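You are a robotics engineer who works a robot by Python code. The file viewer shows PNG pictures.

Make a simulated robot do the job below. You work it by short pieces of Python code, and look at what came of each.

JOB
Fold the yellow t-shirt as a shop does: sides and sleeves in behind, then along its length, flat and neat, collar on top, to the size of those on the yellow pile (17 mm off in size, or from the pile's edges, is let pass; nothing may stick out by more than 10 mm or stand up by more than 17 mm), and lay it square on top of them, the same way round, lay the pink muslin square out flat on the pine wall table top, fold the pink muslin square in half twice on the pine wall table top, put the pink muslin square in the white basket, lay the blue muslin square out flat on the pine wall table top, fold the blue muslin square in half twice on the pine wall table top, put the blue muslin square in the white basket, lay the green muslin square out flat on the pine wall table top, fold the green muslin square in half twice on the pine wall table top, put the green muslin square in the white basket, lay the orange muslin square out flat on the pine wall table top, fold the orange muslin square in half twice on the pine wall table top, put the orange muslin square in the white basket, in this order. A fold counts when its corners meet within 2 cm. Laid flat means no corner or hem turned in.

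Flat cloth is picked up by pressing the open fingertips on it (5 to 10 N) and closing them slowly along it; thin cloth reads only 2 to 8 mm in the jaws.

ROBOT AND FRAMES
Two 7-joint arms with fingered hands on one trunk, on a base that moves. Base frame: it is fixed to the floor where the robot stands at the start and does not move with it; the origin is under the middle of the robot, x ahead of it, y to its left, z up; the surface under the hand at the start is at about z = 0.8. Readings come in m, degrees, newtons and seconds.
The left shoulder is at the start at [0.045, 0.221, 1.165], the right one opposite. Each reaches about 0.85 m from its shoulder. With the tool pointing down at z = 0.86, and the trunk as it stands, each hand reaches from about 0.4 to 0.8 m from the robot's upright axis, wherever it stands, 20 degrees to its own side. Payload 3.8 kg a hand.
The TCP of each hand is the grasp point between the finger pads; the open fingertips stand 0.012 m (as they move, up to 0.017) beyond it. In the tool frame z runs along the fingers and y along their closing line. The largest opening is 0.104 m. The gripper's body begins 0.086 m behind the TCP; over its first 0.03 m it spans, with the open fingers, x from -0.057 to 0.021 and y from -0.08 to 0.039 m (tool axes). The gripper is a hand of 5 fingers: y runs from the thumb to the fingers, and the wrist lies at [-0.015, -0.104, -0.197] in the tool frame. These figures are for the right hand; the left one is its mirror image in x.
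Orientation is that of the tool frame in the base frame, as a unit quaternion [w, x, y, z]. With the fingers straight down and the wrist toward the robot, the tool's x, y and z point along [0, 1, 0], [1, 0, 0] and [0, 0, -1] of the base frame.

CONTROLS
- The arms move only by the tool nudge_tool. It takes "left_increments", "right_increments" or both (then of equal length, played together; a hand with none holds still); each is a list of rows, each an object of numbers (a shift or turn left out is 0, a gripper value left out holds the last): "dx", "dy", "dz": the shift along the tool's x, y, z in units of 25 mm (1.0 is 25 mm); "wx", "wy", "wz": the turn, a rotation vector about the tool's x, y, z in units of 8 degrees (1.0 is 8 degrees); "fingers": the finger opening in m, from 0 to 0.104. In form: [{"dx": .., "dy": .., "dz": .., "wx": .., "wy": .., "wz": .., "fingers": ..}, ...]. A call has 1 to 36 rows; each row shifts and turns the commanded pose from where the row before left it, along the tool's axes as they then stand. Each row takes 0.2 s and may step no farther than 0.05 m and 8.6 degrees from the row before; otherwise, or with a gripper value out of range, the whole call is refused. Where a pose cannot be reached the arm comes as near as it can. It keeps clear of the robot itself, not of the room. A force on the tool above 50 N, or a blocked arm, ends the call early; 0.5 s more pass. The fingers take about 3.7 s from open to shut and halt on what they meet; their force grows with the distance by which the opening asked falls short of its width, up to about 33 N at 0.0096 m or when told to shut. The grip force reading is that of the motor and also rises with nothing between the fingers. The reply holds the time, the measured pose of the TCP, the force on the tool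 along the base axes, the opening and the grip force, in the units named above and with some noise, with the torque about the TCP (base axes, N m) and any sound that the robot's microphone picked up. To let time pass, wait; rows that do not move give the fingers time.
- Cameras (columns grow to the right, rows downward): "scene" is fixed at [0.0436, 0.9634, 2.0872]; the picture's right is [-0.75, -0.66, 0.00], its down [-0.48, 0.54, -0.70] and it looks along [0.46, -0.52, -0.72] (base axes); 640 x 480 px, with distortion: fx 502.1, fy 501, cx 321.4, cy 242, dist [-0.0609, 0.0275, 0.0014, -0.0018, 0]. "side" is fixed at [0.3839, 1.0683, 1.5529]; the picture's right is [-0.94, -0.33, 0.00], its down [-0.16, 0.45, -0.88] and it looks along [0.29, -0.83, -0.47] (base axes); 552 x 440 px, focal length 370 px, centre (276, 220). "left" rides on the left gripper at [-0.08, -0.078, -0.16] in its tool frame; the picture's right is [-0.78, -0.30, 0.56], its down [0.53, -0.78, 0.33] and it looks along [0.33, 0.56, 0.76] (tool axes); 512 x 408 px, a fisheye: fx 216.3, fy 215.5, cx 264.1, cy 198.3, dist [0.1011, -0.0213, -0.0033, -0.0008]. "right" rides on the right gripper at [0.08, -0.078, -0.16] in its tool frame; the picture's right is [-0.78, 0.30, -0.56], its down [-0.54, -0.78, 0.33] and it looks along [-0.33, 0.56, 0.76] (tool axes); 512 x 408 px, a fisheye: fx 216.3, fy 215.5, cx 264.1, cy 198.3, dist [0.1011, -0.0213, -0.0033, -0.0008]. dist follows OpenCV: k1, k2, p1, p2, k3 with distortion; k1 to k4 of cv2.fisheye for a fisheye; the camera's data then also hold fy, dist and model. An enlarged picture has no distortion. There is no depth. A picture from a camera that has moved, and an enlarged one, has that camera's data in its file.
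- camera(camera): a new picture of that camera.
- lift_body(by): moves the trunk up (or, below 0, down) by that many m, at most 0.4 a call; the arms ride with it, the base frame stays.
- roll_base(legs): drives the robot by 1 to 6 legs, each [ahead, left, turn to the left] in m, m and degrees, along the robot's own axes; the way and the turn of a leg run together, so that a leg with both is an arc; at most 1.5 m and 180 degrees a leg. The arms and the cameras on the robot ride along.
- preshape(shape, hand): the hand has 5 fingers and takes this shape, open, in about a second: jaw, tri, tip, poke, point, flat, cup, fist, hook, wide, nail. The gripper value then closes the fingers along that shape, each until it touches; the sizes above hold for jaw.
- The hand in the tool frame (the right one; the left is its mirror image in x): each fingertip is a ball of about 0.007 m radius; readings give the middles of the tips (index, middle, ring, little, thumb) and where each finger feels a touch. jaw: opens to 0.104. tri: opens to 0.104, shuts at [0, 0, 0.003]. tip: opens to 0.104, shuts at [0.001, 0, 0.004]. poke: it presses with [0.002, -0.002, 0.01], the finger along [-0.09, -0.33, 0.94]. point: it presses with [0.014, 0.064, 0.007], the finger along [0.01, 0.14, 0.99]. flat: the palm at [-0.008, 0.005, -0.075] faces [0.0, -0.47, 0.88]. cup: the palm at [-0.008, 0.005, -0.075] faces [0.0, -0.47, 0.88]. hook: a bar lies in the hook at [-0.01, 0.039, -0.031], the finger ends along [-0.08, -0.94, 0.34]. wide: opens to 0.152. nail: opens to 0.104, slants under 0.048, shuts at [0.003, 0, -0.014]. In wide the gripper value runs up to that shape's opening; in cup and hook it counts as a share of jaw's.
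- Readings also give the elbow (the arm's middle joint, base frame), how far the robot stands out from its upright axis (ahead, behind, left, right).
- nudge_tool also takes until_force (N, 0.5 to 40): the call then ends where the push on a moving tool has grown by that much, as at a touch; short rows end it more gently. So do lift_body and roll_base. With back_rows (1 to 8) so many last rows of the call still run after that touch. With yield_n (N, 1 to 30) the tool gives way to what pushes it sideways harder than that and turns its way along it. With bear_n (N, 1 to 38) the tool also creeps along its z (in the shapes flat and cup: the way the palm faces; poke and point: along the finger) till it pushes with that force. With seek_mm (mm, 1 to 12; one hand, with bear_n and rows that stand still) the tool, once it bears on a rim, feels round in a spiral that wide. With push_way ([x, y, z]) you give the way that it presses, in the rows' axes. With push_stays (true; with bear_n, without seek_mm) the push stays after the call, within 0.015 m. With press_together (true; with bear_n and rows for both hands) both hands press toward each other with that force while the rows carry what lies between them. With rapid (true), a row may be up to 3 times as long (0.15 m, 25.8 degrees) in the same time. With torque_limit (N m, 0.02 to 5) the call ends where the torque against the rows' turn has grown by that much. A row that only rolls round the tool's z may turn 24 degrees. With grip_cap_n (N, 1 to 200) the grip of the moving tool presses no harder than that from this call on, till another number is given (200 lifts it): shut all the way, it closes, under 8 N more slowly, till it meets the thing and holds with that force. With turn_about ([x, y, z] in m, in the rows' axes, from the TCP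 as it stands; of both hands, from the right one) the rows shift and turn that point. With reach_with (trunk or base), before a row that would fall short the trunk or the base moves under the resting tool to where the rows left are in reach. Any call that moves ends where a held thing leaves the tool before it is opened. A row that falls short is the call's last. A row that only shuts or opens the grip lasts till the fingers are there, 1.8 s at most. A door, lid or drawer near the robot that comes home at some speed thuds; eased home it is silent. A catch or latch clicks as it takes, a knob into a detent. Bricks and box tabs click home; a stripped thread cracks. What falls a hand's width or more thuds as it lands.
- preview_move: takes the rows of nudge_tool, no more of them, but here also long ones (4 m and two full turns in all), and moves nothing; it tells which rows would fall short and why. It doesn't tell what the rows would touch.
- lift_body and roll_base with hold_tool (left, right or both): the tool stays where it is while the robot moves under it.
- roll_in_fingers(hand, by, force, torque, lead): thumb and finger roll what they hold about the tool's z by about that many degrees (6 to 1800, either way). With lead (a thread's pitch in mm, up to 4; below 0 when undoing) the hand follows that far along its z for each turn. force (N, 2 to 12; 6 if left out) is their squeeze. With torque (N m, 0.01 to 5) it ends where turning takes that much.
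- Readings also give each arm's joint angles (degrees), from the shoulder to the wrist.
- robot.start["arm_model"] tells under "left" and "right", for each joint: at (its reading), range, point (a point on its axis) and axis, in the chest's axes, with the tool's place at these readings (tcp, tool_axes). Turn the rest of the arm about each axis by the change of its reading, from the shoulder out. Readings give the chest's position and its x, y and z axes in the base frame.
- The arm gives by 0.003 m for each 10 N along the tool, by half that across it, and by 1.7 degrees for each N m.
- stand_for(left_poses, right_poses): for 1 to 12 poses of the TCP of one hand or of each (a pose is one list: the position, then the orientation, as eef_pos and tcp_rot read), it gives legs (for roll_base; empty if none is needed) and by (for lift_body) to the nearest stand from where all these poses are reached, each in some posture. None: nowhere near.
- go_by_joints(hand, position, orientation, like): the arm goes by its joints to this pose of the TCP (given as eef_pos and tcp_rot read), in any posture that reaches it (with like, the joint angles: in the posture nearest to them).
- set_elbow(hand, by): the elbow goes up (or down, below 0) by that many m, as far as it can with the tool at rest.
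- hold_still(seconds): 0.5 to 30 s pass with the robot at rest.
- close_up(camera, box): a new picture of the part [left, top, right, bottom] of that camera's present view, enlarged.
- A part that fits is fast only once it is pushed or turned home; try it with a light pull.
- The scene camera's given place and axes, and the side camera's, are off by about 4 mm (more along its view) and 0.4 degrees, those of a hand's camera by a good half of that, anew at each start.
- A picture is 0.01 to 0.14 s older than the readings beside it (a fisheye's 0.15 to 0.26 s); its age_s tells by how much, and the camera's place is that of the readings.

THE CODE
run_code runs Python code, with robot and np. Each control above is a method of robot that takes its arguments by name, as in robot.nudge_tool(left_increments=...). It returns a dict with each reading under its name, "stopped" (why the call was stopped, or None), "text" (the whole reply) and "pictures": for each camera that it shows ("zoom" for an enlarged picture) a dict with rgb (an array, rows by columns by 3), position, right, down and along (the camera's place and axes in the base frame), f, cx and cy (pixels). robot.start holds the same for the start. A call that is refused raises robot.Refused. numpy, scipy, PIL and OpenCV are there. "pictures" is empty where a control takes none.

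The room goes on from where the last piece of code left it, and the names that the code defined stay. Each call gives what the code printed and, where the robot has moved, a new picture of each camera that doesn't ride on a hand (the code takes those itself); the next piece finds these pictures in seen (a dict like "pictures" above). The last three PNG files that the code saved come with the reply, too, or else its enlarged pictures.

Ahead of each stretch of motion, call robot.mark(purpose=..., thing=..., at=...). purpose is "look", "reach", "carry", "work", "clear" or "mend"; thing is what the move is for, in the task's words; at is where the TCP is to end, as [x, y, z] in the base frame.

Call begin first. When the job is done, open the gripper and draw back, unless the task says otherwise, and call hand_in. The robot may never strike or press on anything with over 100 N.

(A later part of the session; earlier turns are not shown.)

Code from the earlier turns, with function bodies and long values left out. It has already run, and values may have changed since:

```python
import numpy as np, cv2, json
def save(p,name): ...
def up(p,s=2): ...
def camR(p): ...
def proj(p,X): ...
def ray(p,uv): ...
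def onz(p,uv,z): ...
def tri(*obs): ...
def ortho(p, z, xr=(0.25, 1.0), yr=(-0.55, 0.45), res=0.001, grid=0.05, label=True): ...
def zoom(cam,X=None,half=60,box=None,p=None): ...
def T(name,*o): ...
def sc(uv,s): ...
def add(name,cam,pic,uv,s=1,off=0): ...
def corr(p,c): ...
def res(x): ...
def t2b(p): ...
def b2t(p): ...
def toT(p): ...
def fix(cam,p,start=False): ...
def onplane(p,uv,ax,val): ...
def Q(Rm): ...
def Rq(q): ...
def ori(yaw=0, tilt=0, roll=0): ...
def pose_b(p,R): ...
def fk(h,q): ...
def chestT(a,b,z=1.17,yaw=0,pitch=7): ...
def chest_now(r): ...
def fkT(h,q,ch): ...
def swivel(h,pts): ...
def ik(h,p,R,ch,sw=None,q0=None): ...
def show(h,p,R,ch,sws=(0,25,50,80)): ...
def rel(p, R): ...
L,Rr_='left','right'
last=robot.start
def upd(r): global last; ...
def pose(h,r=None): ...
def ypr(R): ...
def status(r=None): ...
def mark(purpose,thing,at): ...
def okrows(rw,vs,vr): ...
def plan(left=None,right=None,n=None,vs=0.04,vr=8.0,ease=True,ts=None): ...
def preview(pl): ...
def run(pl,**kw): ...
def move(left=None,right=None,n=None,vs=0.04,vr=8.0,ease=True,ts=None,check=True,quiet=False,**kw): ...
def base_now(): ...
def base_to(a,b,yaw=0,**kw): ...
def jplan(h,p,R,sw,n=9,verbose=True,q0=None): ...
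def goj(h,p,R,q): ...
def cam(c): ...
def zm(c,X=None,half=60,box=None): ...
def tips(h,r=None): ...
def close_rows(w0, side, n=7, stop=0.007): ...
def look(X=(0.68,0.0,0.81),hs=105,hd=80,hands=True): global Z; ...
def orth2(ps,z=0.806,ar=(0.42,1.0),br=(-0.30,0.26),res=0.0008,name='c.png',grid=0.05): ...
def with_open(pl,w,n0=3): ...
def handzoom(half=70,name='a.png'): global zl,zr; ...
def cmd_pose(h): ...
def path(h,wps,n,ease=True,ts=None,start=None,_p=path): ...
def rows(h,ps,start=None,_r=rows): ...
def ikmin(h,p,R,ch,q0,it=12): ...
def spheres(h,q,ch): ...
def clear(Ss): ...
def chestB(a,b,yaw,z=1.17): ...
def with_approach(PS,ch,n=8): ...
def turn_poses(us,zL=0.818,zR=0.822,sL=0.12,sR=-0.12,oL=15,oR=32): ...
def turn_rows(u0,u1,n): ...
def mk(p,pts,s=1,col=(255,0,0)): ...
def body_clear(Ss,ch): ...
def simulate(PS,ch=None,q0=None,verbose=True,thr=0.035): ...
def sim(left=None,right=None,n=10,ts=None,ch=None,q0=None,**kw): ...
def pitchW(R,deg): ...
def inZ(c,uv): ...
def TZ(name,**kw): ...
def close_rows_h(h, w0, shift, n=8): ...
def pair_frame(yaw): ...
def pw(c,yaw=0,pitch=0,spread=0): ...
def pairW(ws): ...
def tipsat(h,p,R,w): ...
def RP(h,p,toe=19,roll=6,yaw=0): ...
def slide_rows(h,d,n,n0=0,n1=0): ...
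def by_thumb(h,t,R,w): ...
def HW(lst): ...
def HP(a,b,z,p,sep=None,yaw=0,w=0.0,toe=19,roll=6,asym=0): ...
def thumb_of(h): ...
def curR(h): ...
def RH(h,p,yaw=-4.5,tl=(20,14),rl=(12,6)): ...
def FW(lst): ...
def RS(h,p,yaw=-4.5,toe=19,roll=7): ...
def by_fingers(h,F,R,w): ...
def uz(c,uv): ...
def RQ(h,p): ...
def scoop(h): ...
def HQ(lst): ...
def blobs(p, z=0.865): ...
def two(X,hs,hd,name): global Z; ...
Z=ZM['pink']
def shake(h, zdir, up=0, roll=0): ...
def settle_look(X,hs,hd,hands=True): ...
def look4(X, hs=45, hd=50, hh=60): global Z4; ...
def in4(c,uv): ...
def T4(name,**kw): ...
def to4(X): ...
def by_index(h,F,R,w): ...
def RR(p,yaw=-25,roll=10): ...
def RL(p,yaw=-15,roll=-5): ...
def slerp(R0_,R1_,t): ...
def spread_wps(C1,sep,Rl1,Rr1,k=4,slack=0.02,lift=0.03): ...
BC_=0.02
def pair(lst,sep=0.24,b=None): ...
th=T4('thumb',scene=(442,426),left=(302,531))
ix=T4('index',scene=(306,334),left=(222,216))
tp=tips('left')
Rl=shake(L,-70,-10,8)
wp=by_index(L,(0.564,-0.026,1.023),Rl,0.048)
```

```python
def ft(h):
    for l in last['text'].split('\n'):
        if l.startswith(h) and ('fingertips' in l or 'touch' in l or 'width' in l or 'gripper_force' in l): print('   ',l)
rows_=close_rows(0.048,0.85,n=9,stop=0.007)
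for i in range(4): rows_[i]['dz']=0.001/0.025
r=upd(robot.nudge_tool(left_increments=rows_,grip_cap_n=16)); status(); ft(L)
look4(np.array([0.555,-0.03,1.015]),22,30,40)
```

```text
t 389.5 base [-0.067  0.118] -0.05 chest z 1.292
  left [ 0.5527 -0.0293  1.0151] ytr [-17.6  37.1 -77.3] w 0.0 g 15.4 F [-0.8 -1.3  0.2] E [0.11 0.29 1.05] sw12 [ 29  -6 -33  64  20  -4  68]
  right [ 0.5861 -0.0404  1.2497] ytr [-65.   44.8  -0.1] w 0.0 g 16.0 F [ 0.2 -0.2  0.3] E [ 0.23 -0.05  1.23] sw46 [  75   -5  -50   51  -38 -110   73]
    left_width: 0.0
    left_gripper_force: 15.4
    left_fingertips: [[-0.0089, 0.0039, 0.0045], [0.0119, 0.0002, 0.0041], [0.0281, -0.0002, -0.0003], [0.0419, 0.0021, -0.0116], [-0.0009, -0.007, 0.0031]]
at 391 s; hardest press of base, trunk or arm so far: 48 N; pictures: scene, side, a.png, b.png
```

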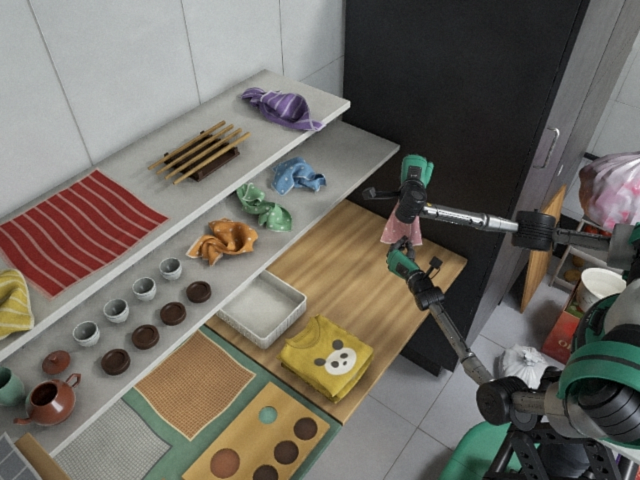

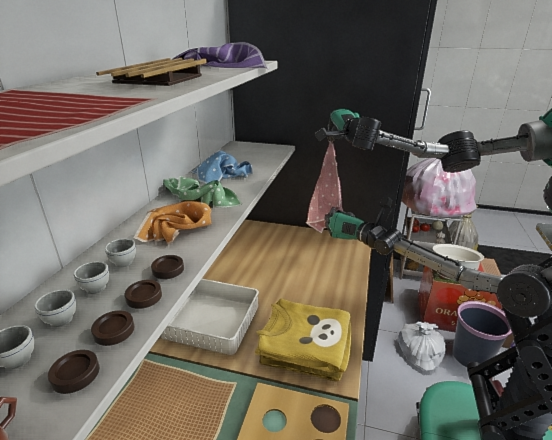

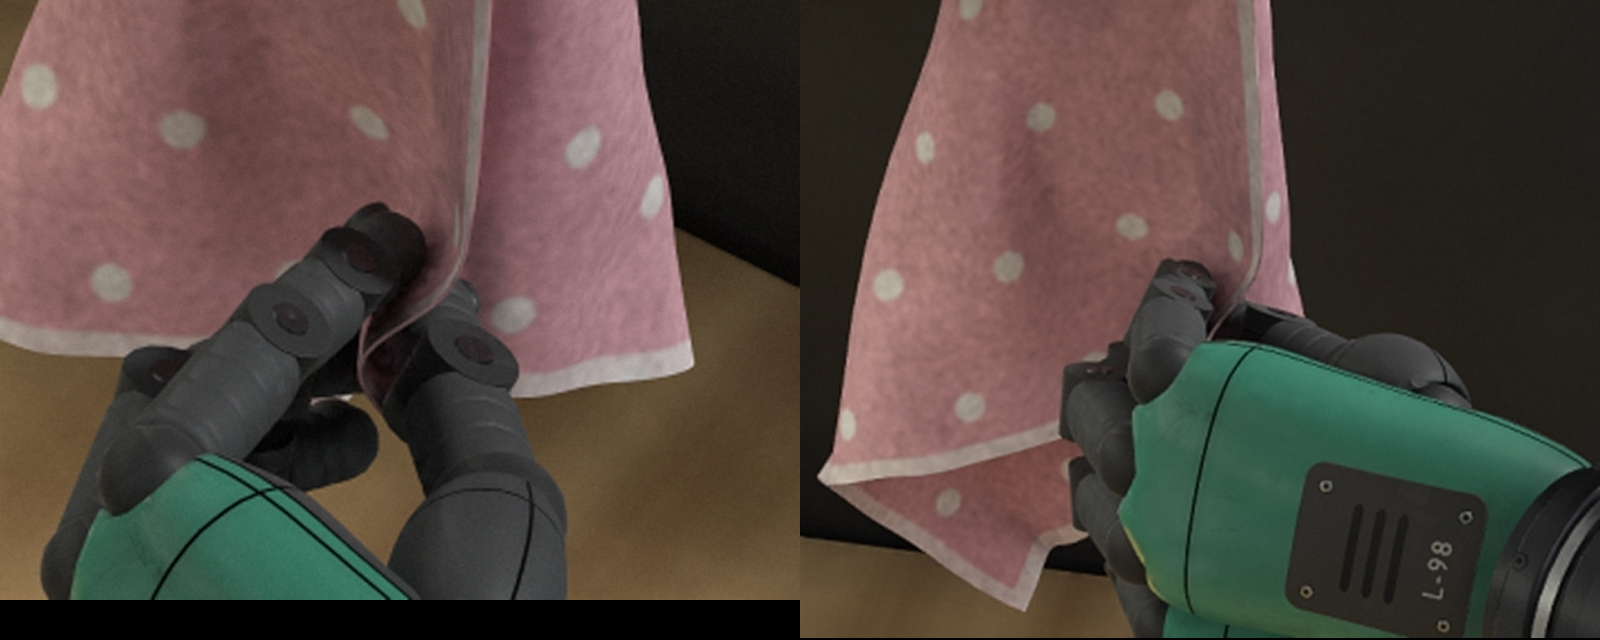

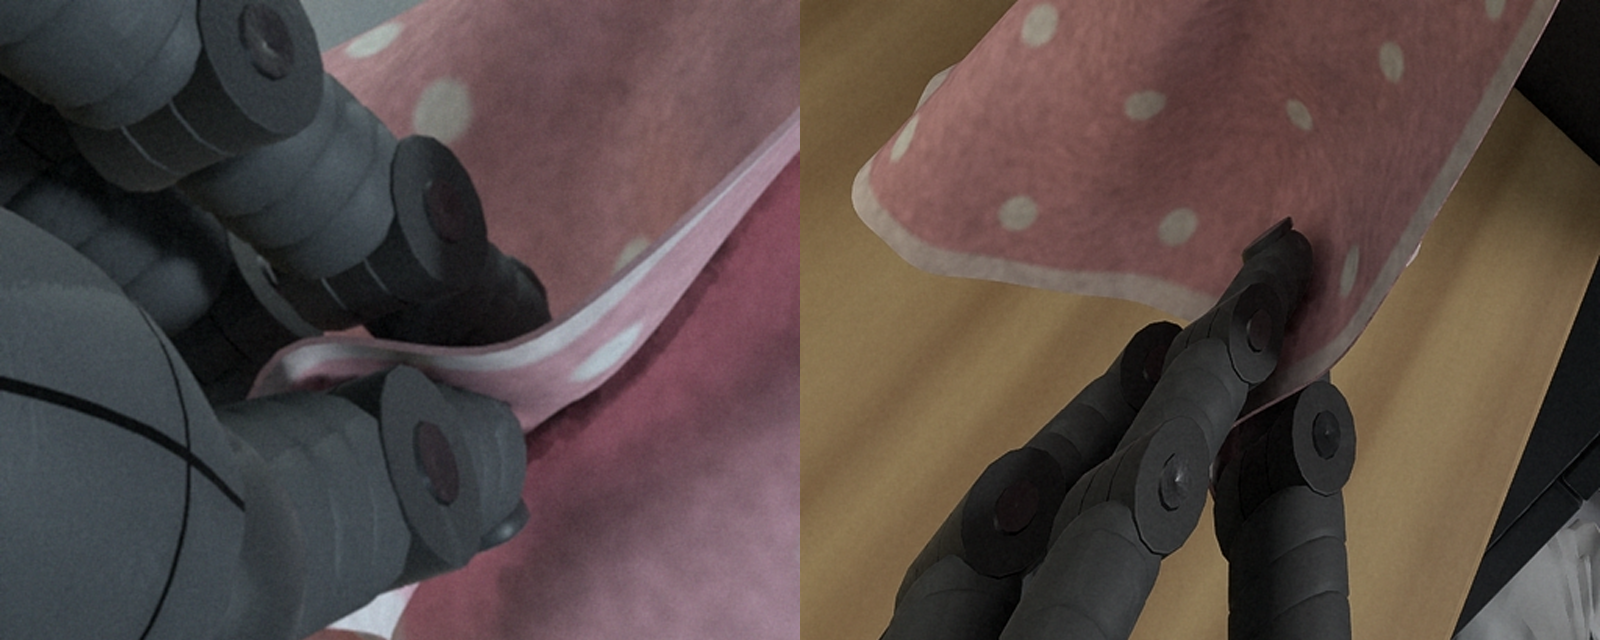

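```python
Wsp=spread_wps((0.41,BC_,1.13),0.222,RL(22),RR(22),slack=0.025)
e,aa,wo,q=sim(**Wsp,n=16,thr=0.03)
if aa[0]>0.01:
    mark('work','pink muslin square',(0.41,BC_+0.11,1.13))
    r=move(**Wsp,n=18); ft(L); ft(Rr_)
    look(np.array([0.42,0.02,1.0]),100,110)
```

```text
err {'left': 0, 'right': 0} arm-arm (0.054, 'cam', 'cam', 13) {('left', 'body'): (0.024, 'elbow', 0)}
   left [ 43.  26. -47. 126.  13. -86.  43.] sw45 E [0.15 0.45 1.1 ]
   right [ 15.  35. -13. 138.   7. -88.  59.] sw36 E [ 0.04 -0.26  1.06]
t 394.7 base [-0.067  0.118] -0.05 chest z 1.293
  left [0.41   0.1314 1.1295] ytr [-15.6  21.1   1. ] w 0.0 g 15.7 F [-0.6 -0.1  0.4] E [0.16 0.46 1.12] sw51 [ 48  29 -52 126  16 -85  48]
  right [ 0.4086 -0.0901  1.1297] ytr [-20.   21.   18.3] w 0.0 g 16.0 F [ 0.2 -0.3  0. ] E [ 0.04 -0.27  1.07] sw39 [ 16  37 -14 138   8 -88  62]
    left_width: 0.0
    left_gripper_force: 15.7
    left_fingertips: [[-0.0087, 0.0041, 0.0042], [0.0119, 0.0002, 0.0041], [0.0281, -0.0002, -0.0003], [0.0419, 0.0021, -0.0116], [-0.0006, -0.0055, 0.0034]]
    right_width: 0.0
    right_gripper_force: 16.0
    right_fingertips: [[0.0045, 0.0054, 0.0052], [-0.0101, 0.0021, 0.0043], [-0.0275, 0.0002, 0.0012], [-0.0433, 0.002, -0.0126], [-0.0015, -0.0008, 0.0014]]
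at 397 s; hardest press of base, trunk or arm so far: 48 N; pictures: scene, side, a.png, b.png
```

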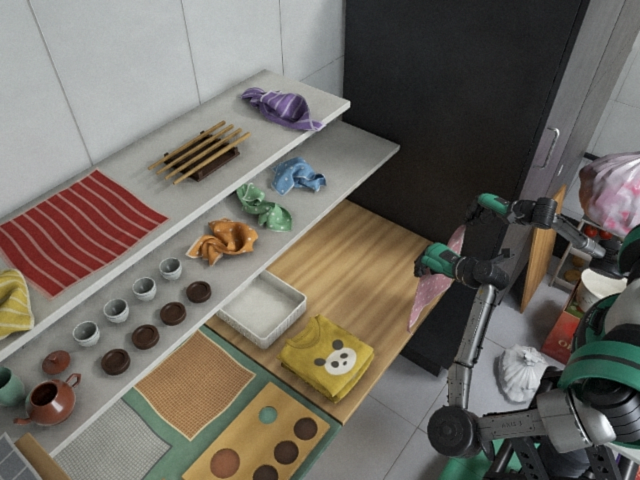

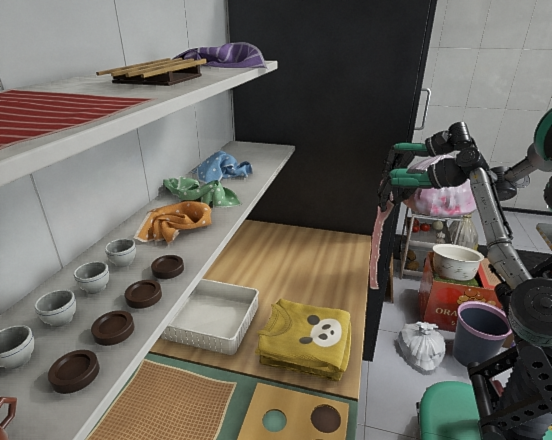

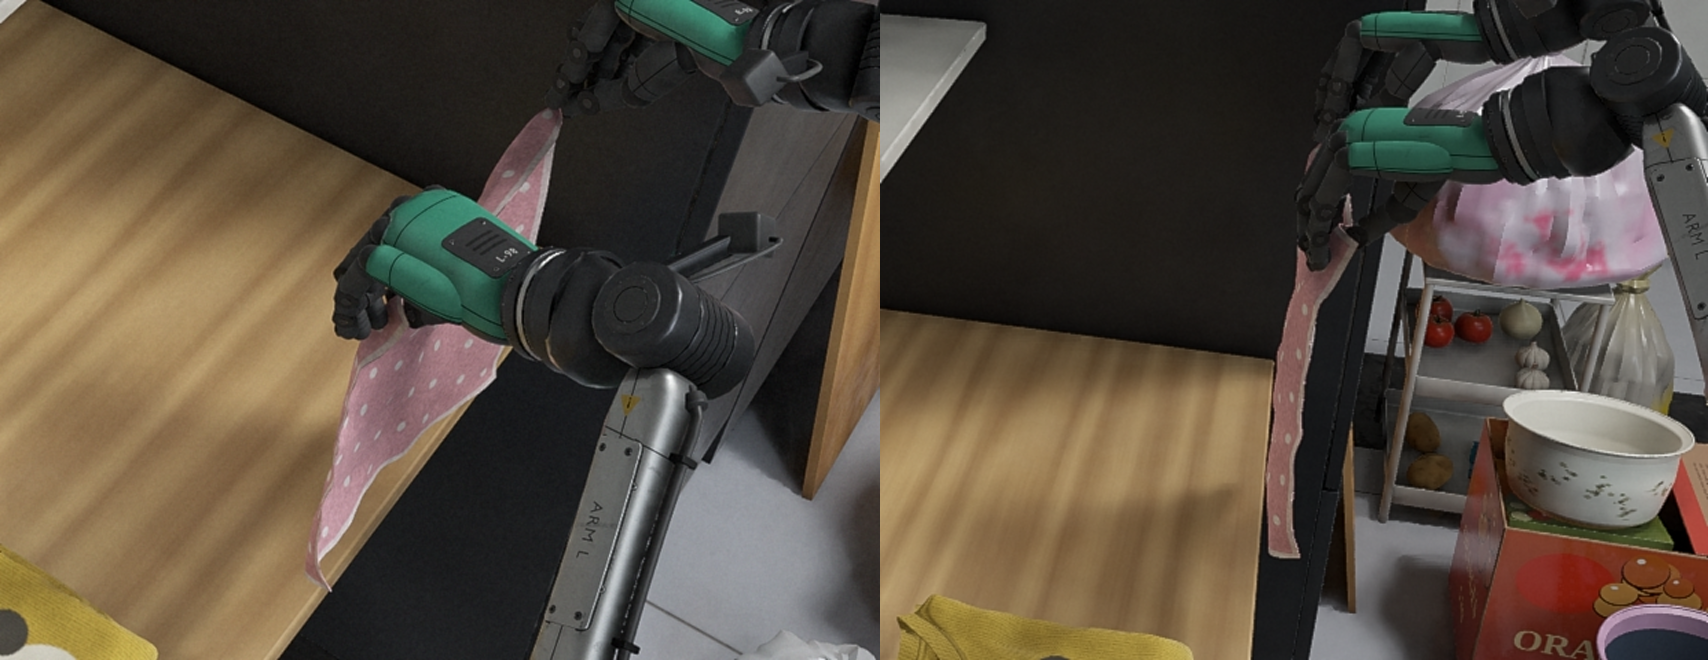

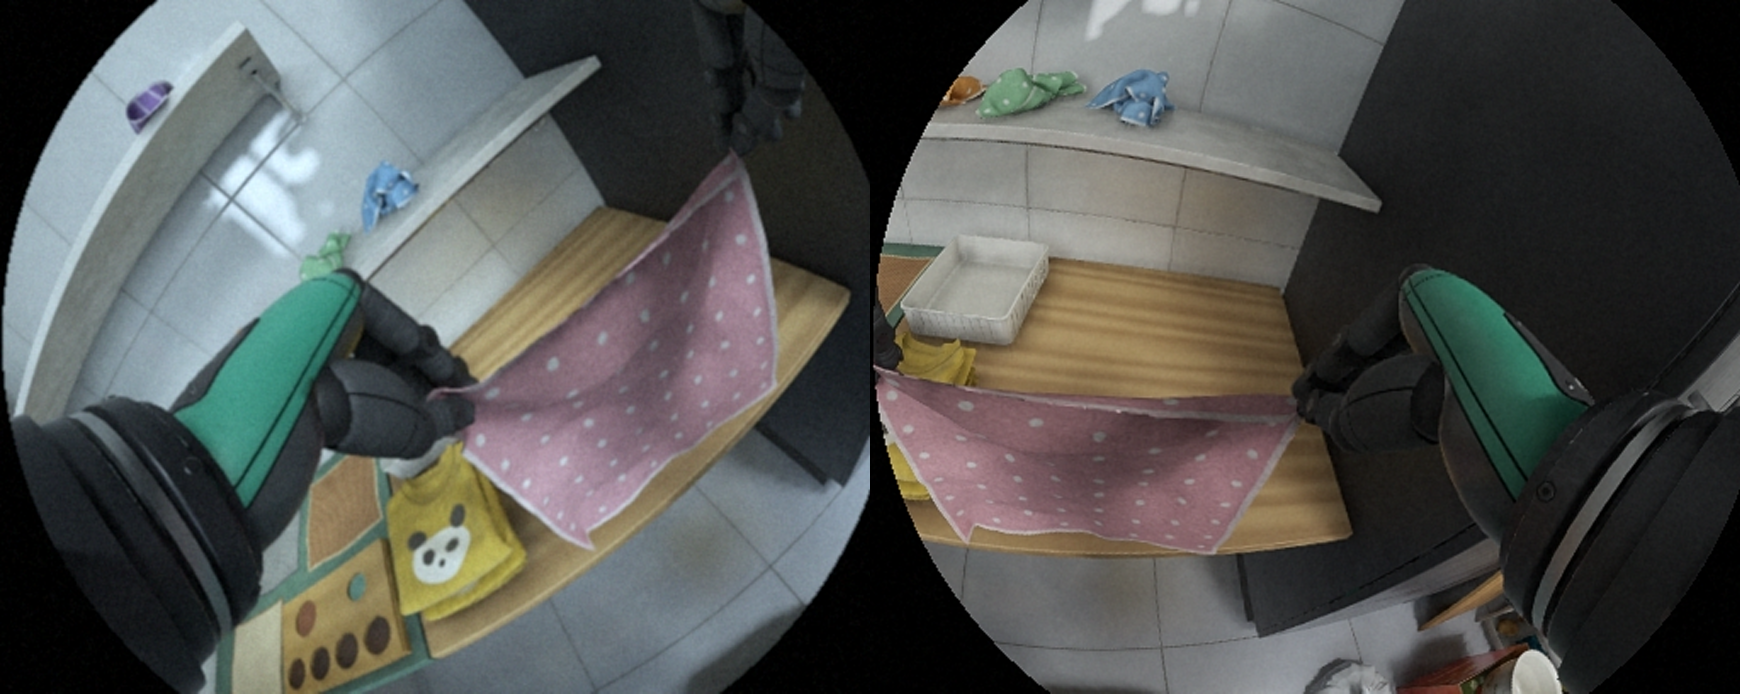

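```python
look(np.array([0.42,0.02,1.0]),100,110)
Cc=TZ('C',scene=(330,592),side=(1300,557),left=(594,549),right=(968,543))
Dd=TZ('D',scene=(497,375),left=(777,386),right=(1214,555))
print(np.linalg.norm(Cc-Dd))
TZ('midbottom',scene=(380,470),left=(660,468),right=(1078,531))
print(tips(L)[[0,4]],tips(Rr_)[[0,4]])
z1=zm('left',np.array([0.41,0.02,1.12]),150); z2=zm('right',np.array([0.41,0.02,1.12]),130)
save(np.hstack([cv2.resize(z['rgb'],(880,700),interpolation=cv2.INTER_CUBIC) for z in (z1,z2)]),'c.png')
```

```text
C [0.3999 0.166  0.8894] [array([-0.4, -1.4]), array([0.5, 0.6]), array([-1.4,  0. ]), array([0.9, 1.2])]
D [ 0.3987 -0.0737  0.8767] [array([0.7, 1. ]), array([-2.1, -1.2]), array([0.7, 1.7])]
0.2400379470259344
midbottom [0.4215 0.0624 0.8894] [array([-0.8,  1.3]), array([ 0.6, -2.7]), array([-1.6,  1.4])]
[[0.4129 0.1216 1.1269]
 [0.4061 0.1319 1.1243]] [[ 0.4169 -0.0875  1.1283]
 [ 0.4081 -0.0908  1.1277]]
at 397 s; hardest press of base, trunk or arm so far: 48 N; pictures: a.png, b.png, c.png
```

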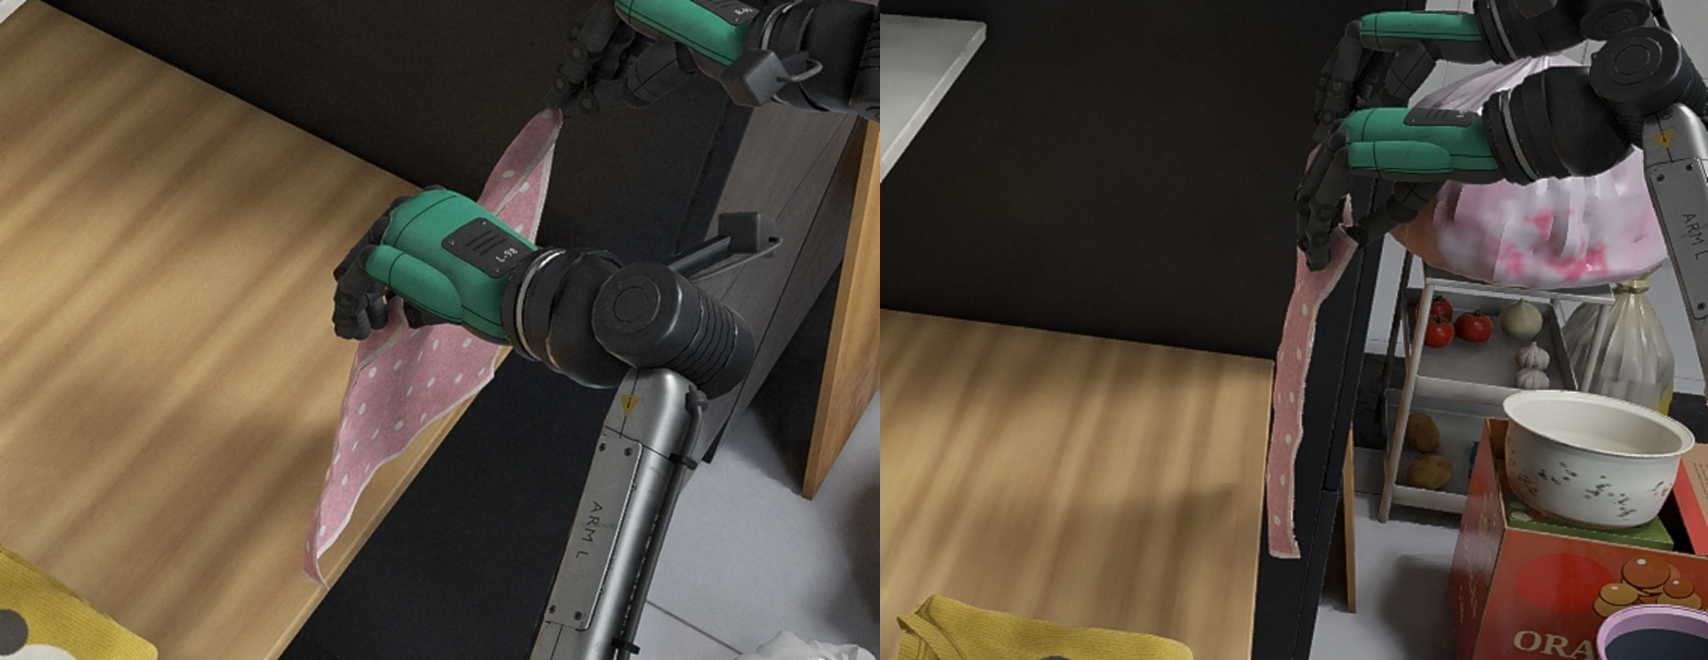

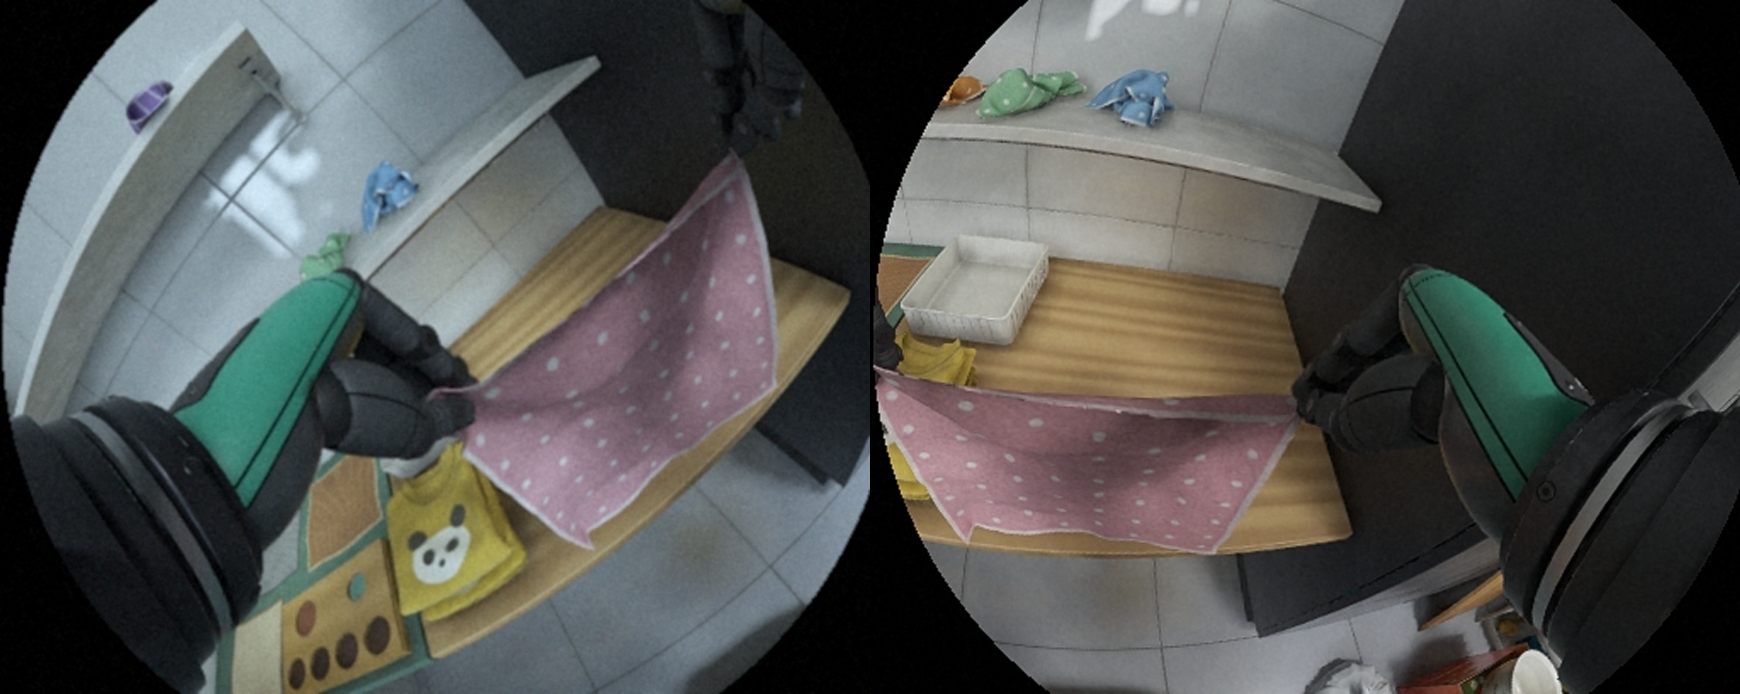

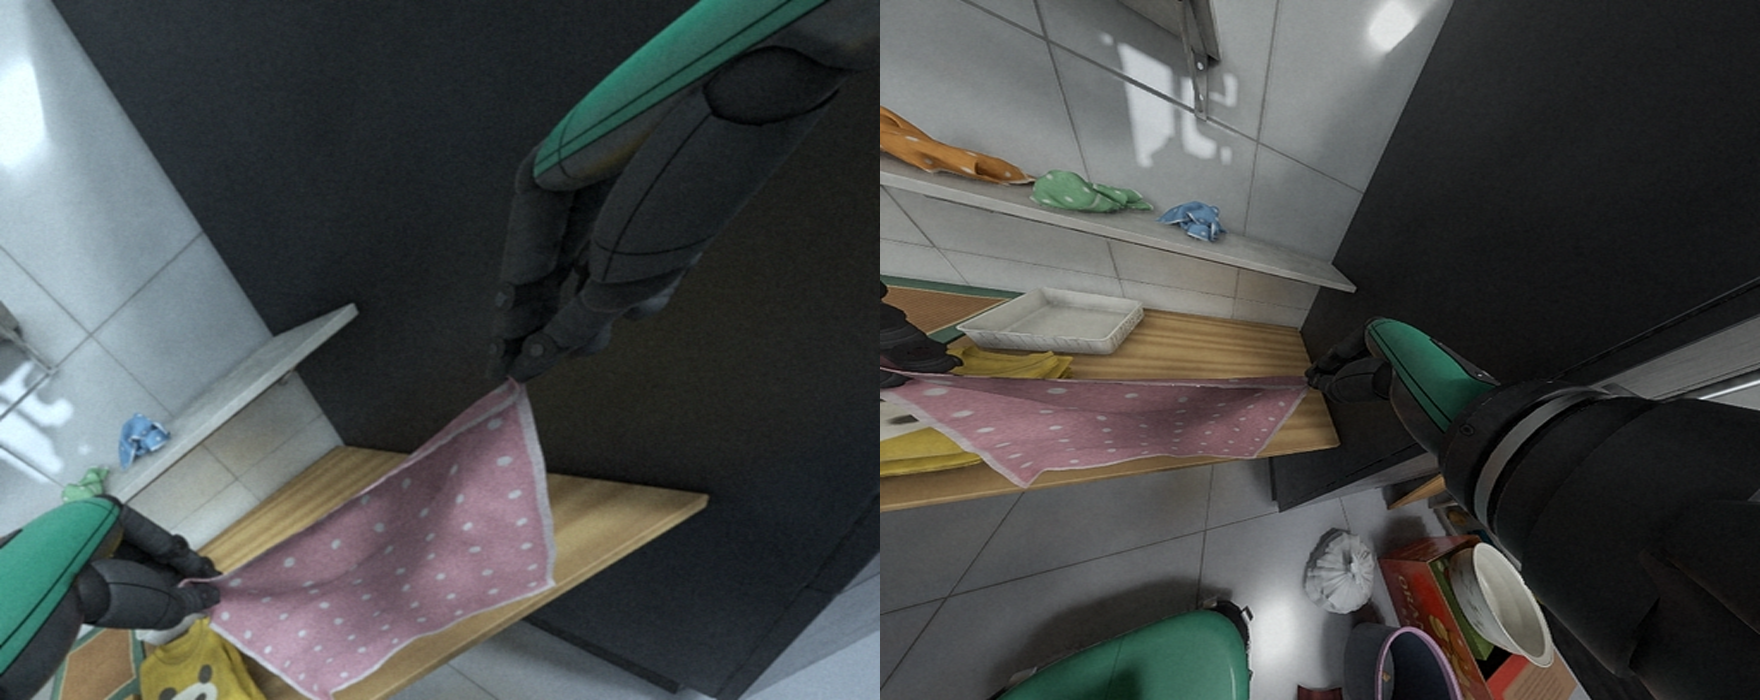

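```python
W1=pair([(0.388,1.07,18),(0.388,0.985,12),(0.43,0.935,6),(0.50,0.91,3)],sep=0.230)
e,aa,wo,q=sim(**W1,n=12,thr=0.03)
if aa[0]>0.01 and max(e.values())<0.002:
    mark('work','pink muslin square',(0.70,BC_+0.115,0.825))
    r=move(**W1,n=14)
    if not r['stopped'] and last['left_gripper_force']>10 and last['right_gripper_force']>10:
        r=base_to(0.04,0.118,0)
        look(np.array([0.52,0.03,0.84]),90,100)
```

```text
err {'left': 0, 'right': 0} arm-arm (0.061, 'cam', 'cam', 0) {}
   left [ 45.  20. -58.  82.  26. -58.  39.] sw51 E [0.16 0.42 1.1 ]
   right [ 23.  27. -26.  94.   8. -69.  56.] sw36 E [ 0.07 -0.22  1.05]
t 401.1 base [-0.067  0.118] -0.05 chest z 1.292
  left [0.4999 0.134  0.9088] ytr [-15.5   3.4  -4.4] w 0.0 g 15.6 F [ 0.  -1.1  0.1] E [0.16 0.42 1.1 ] sw50 [ 44  20 -56  82  25 -58  38]
  right [ 0.5002 -0.0954  0.9116] ytr [-24.3   2.9  11.7] w 0.0 g 15.8 F [0.  0.4 0.1] E [ 0.07 -0.22  1.05] sw36 [ 22  27 -25  94   8 -68  56]
t 403.6 base [0.043 0.119] -0.15 chest z 1.292
  left [0.6112 0.1332 0.9084] ytr [-15.6   3.   -4.4] w 0.0 g 16.3 F [ 0.3 -1.   0.1] E [0.27 0.42 1.1 ] sw50 [ 44  20 -56  82  26 -58  38]
  right [ 0.6112 -0.0963  0.9109] ytr [-24.3   2.6  11.3] w 0.0 g 16.7 F [0.2 0.4 0.1] E [ 0.18 -0.22  1.05] sw36 [ 23  26 -25  94   8 -69  55]
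at 407 s; hardest press of base, trunk or arm so far: 48 N; pictures: scene, side, a.png, b.png
```

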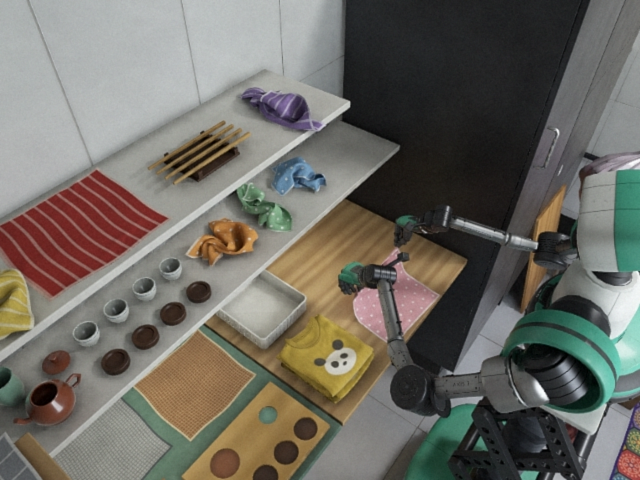

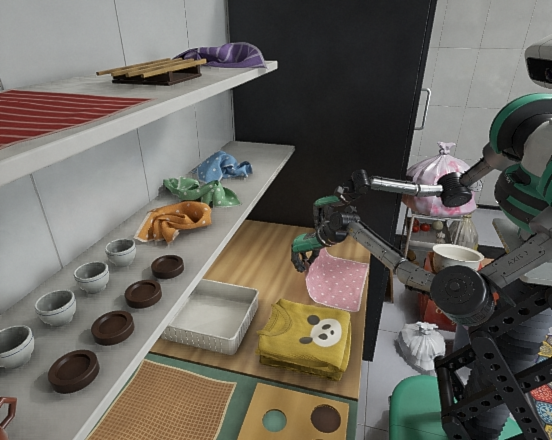

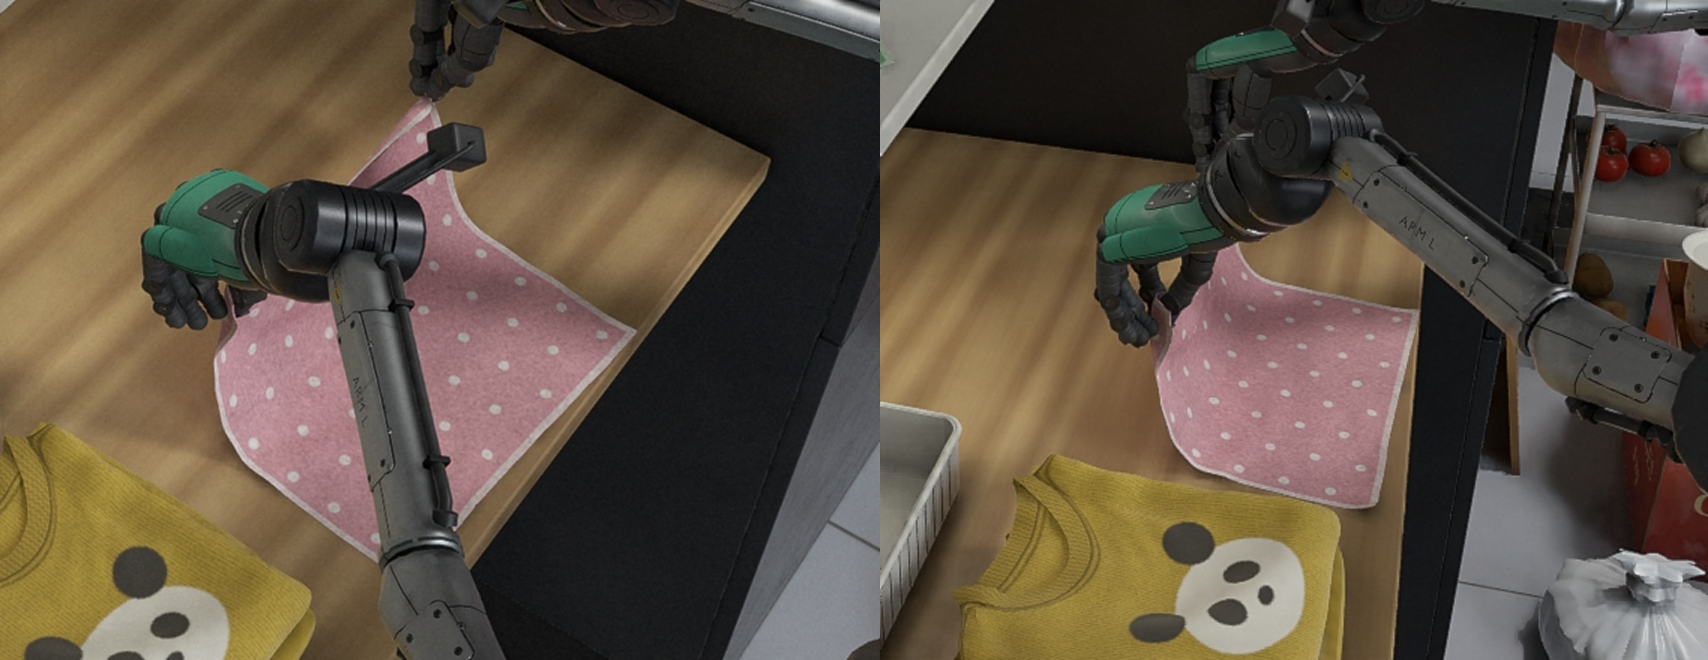

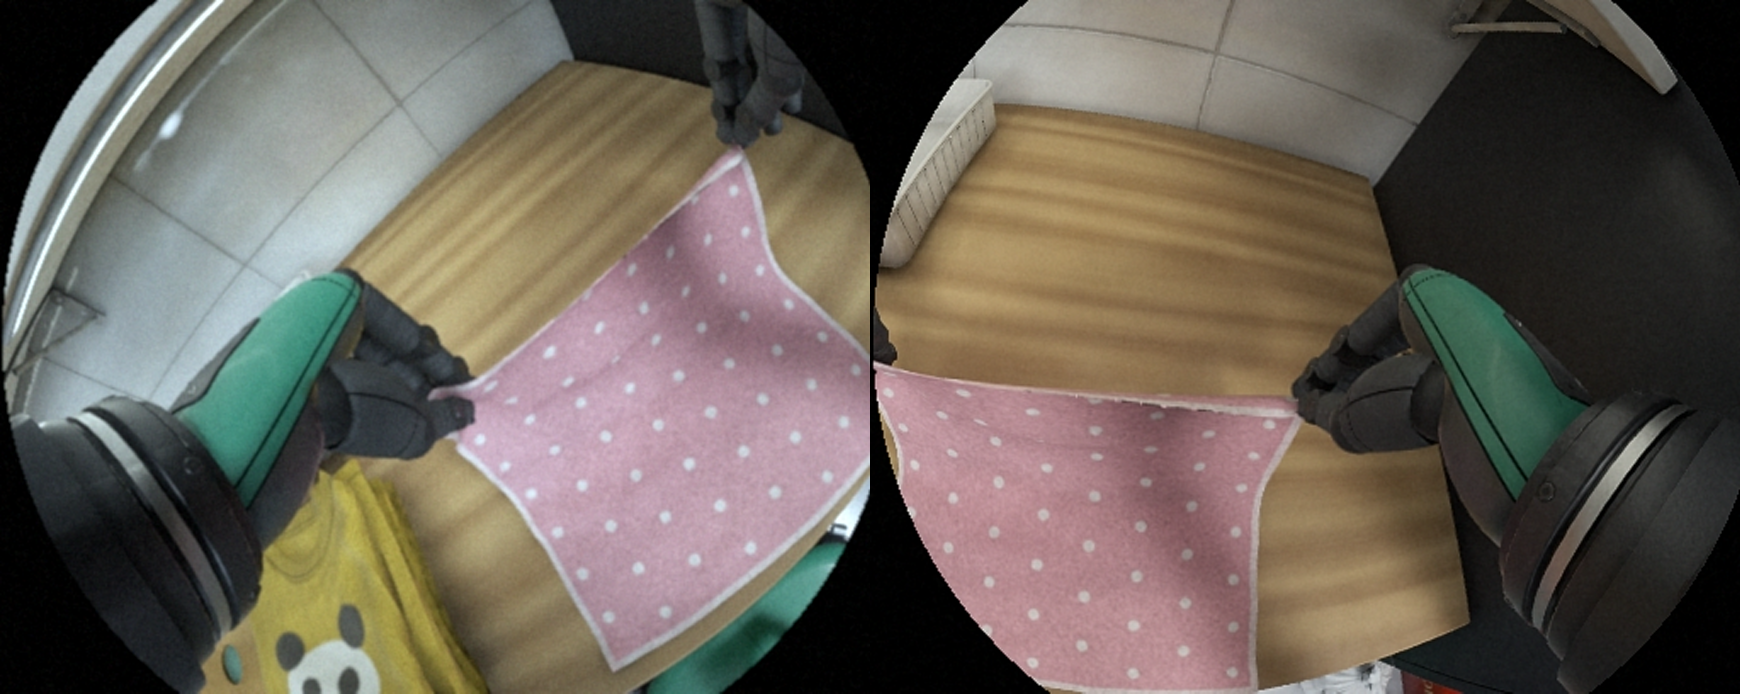

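```python
def OZ(c,uv,z=0.803): 
    p,px=inZ(c,uv); X=onz(p,px,z); print(c,np.round(X,3)); return X
OZ('scene',(636,331)); OZ('side',(1417,310)); OZ('side',(1377,508)); OZ('left',(616,672)); OZ('right',(1256,690))
orth2([Z['side'],Z['scene'],Z['left']],0.803,(0.40,0.80),(-0.16,0.24),0.0007,grid=0.05)
```

```text
scene [ 0.427 -0.079  0.803]
side [ 0.429 -0.08   0.803]
side [0.445 0.175 0.803]
left [0.441 0.179 0.803]
right [ 0.429 -0.079  0.803]
at 407 s; hardest press of base, trunk or arm so far: 48 N; pictures: c.png
```

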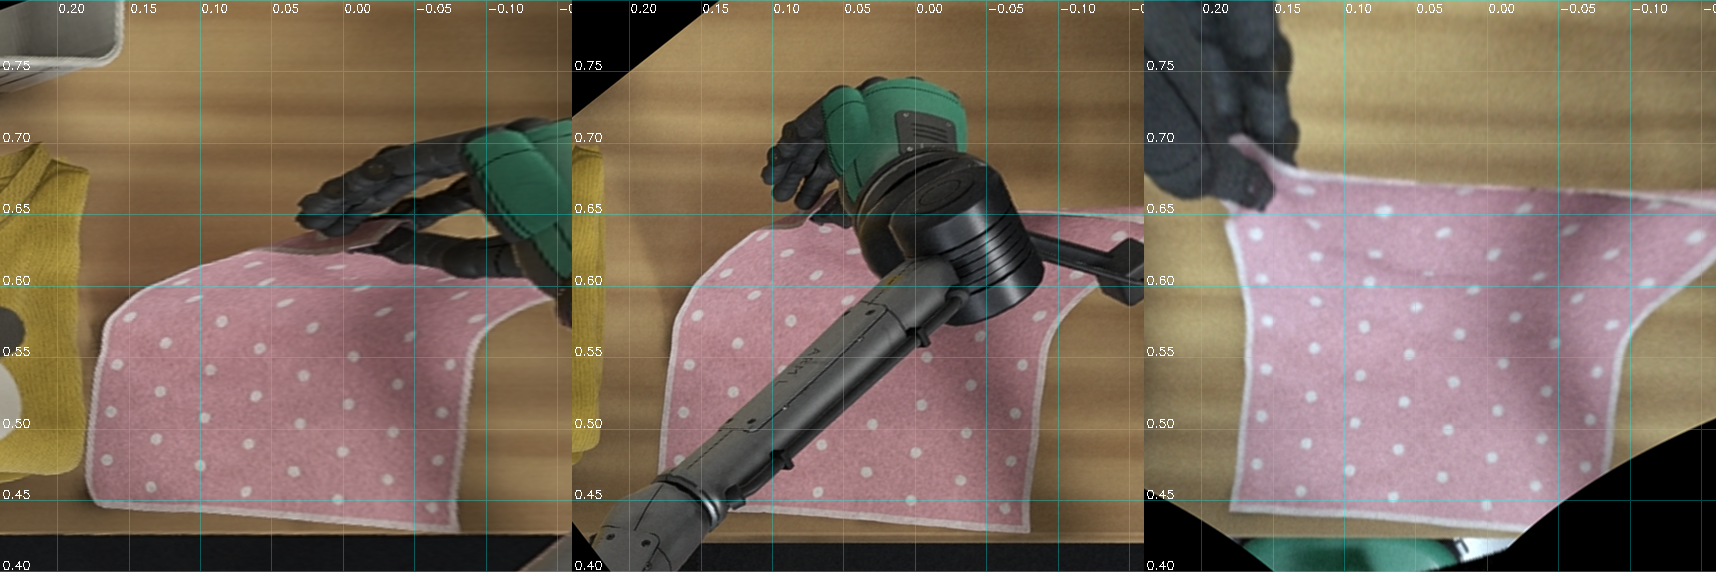

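```python
Wl=[((0.648,0.135,0.865),RL(2),0),((0.676,0.136,0.819),RL(2),0)]
Wr=[((0.662,-0.094,0.867),RR(2),0),((0.700,-0.092,0.821),RR(2),0)]
e,aa,wo,q=sim(left=Wl,right=Wr,n=8,thr=0.03)
print(tipsat(L,Wl[-1][0],Wl[-1][1],0),tipsat(Rr_,Wr[-1][0],Wr[-1][1],0))
r=move(left=Wl,right=Wr,n=8)
look(np.array([0.60,0.03,0.81]),90,85)
```

```text
err {'left': 0.0001, 'right': 0} arm-arm (0.068, 'cam', 'cam', 0) {}
   left [ 51.   4. -58.  40.  33. -37.  23.] sw49 E [0.3  0.34 1.11]
   right [ 40.  13. -30.  50.   6. -46.  52.] sw32 E [ 0.26 -0.15  1.08]
[[0.681 0.128 0.816]
 [0.686 0.144 0.814]
 [0.691 0.161 0.817]
 [0.694 0.177 0.831]
 [0.668 0.138 0.817]] [[ 0.709 -0.089  0.818]
 [ 0.702 -0.104  0.815]
 [ 0.696 -0.12   0.816]
 [ 0.687 -0.136  0.828]
 [ 0.693 -0.088  0.819]]
t 409.3 base [0.043 0.119] -0.15 chest z 1.292
  left [0.6751 0.1357 0.8205] ytr [-15.1   2.   -4.5] w 0.0 g 15.9 F [ 0.2 -0.8  0.5] E [0.3  0.34 1.11] sw48 [ 51   4 -57  40  33 -38  23]
  right [ 0.6991 -0.0922  0.8219] ytr [-24.5   2.   10.8] w 0.0 g 15.7 F [-0.1  0.1  0.3] E [ 0.26 -0.15  1.08] sw31 [ 40  13 -29  50   6 -46  51]
at 409 s; hardest press of base, trunk or arm so far: 48 N; pictures: scene, side, a.png, b.png
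```

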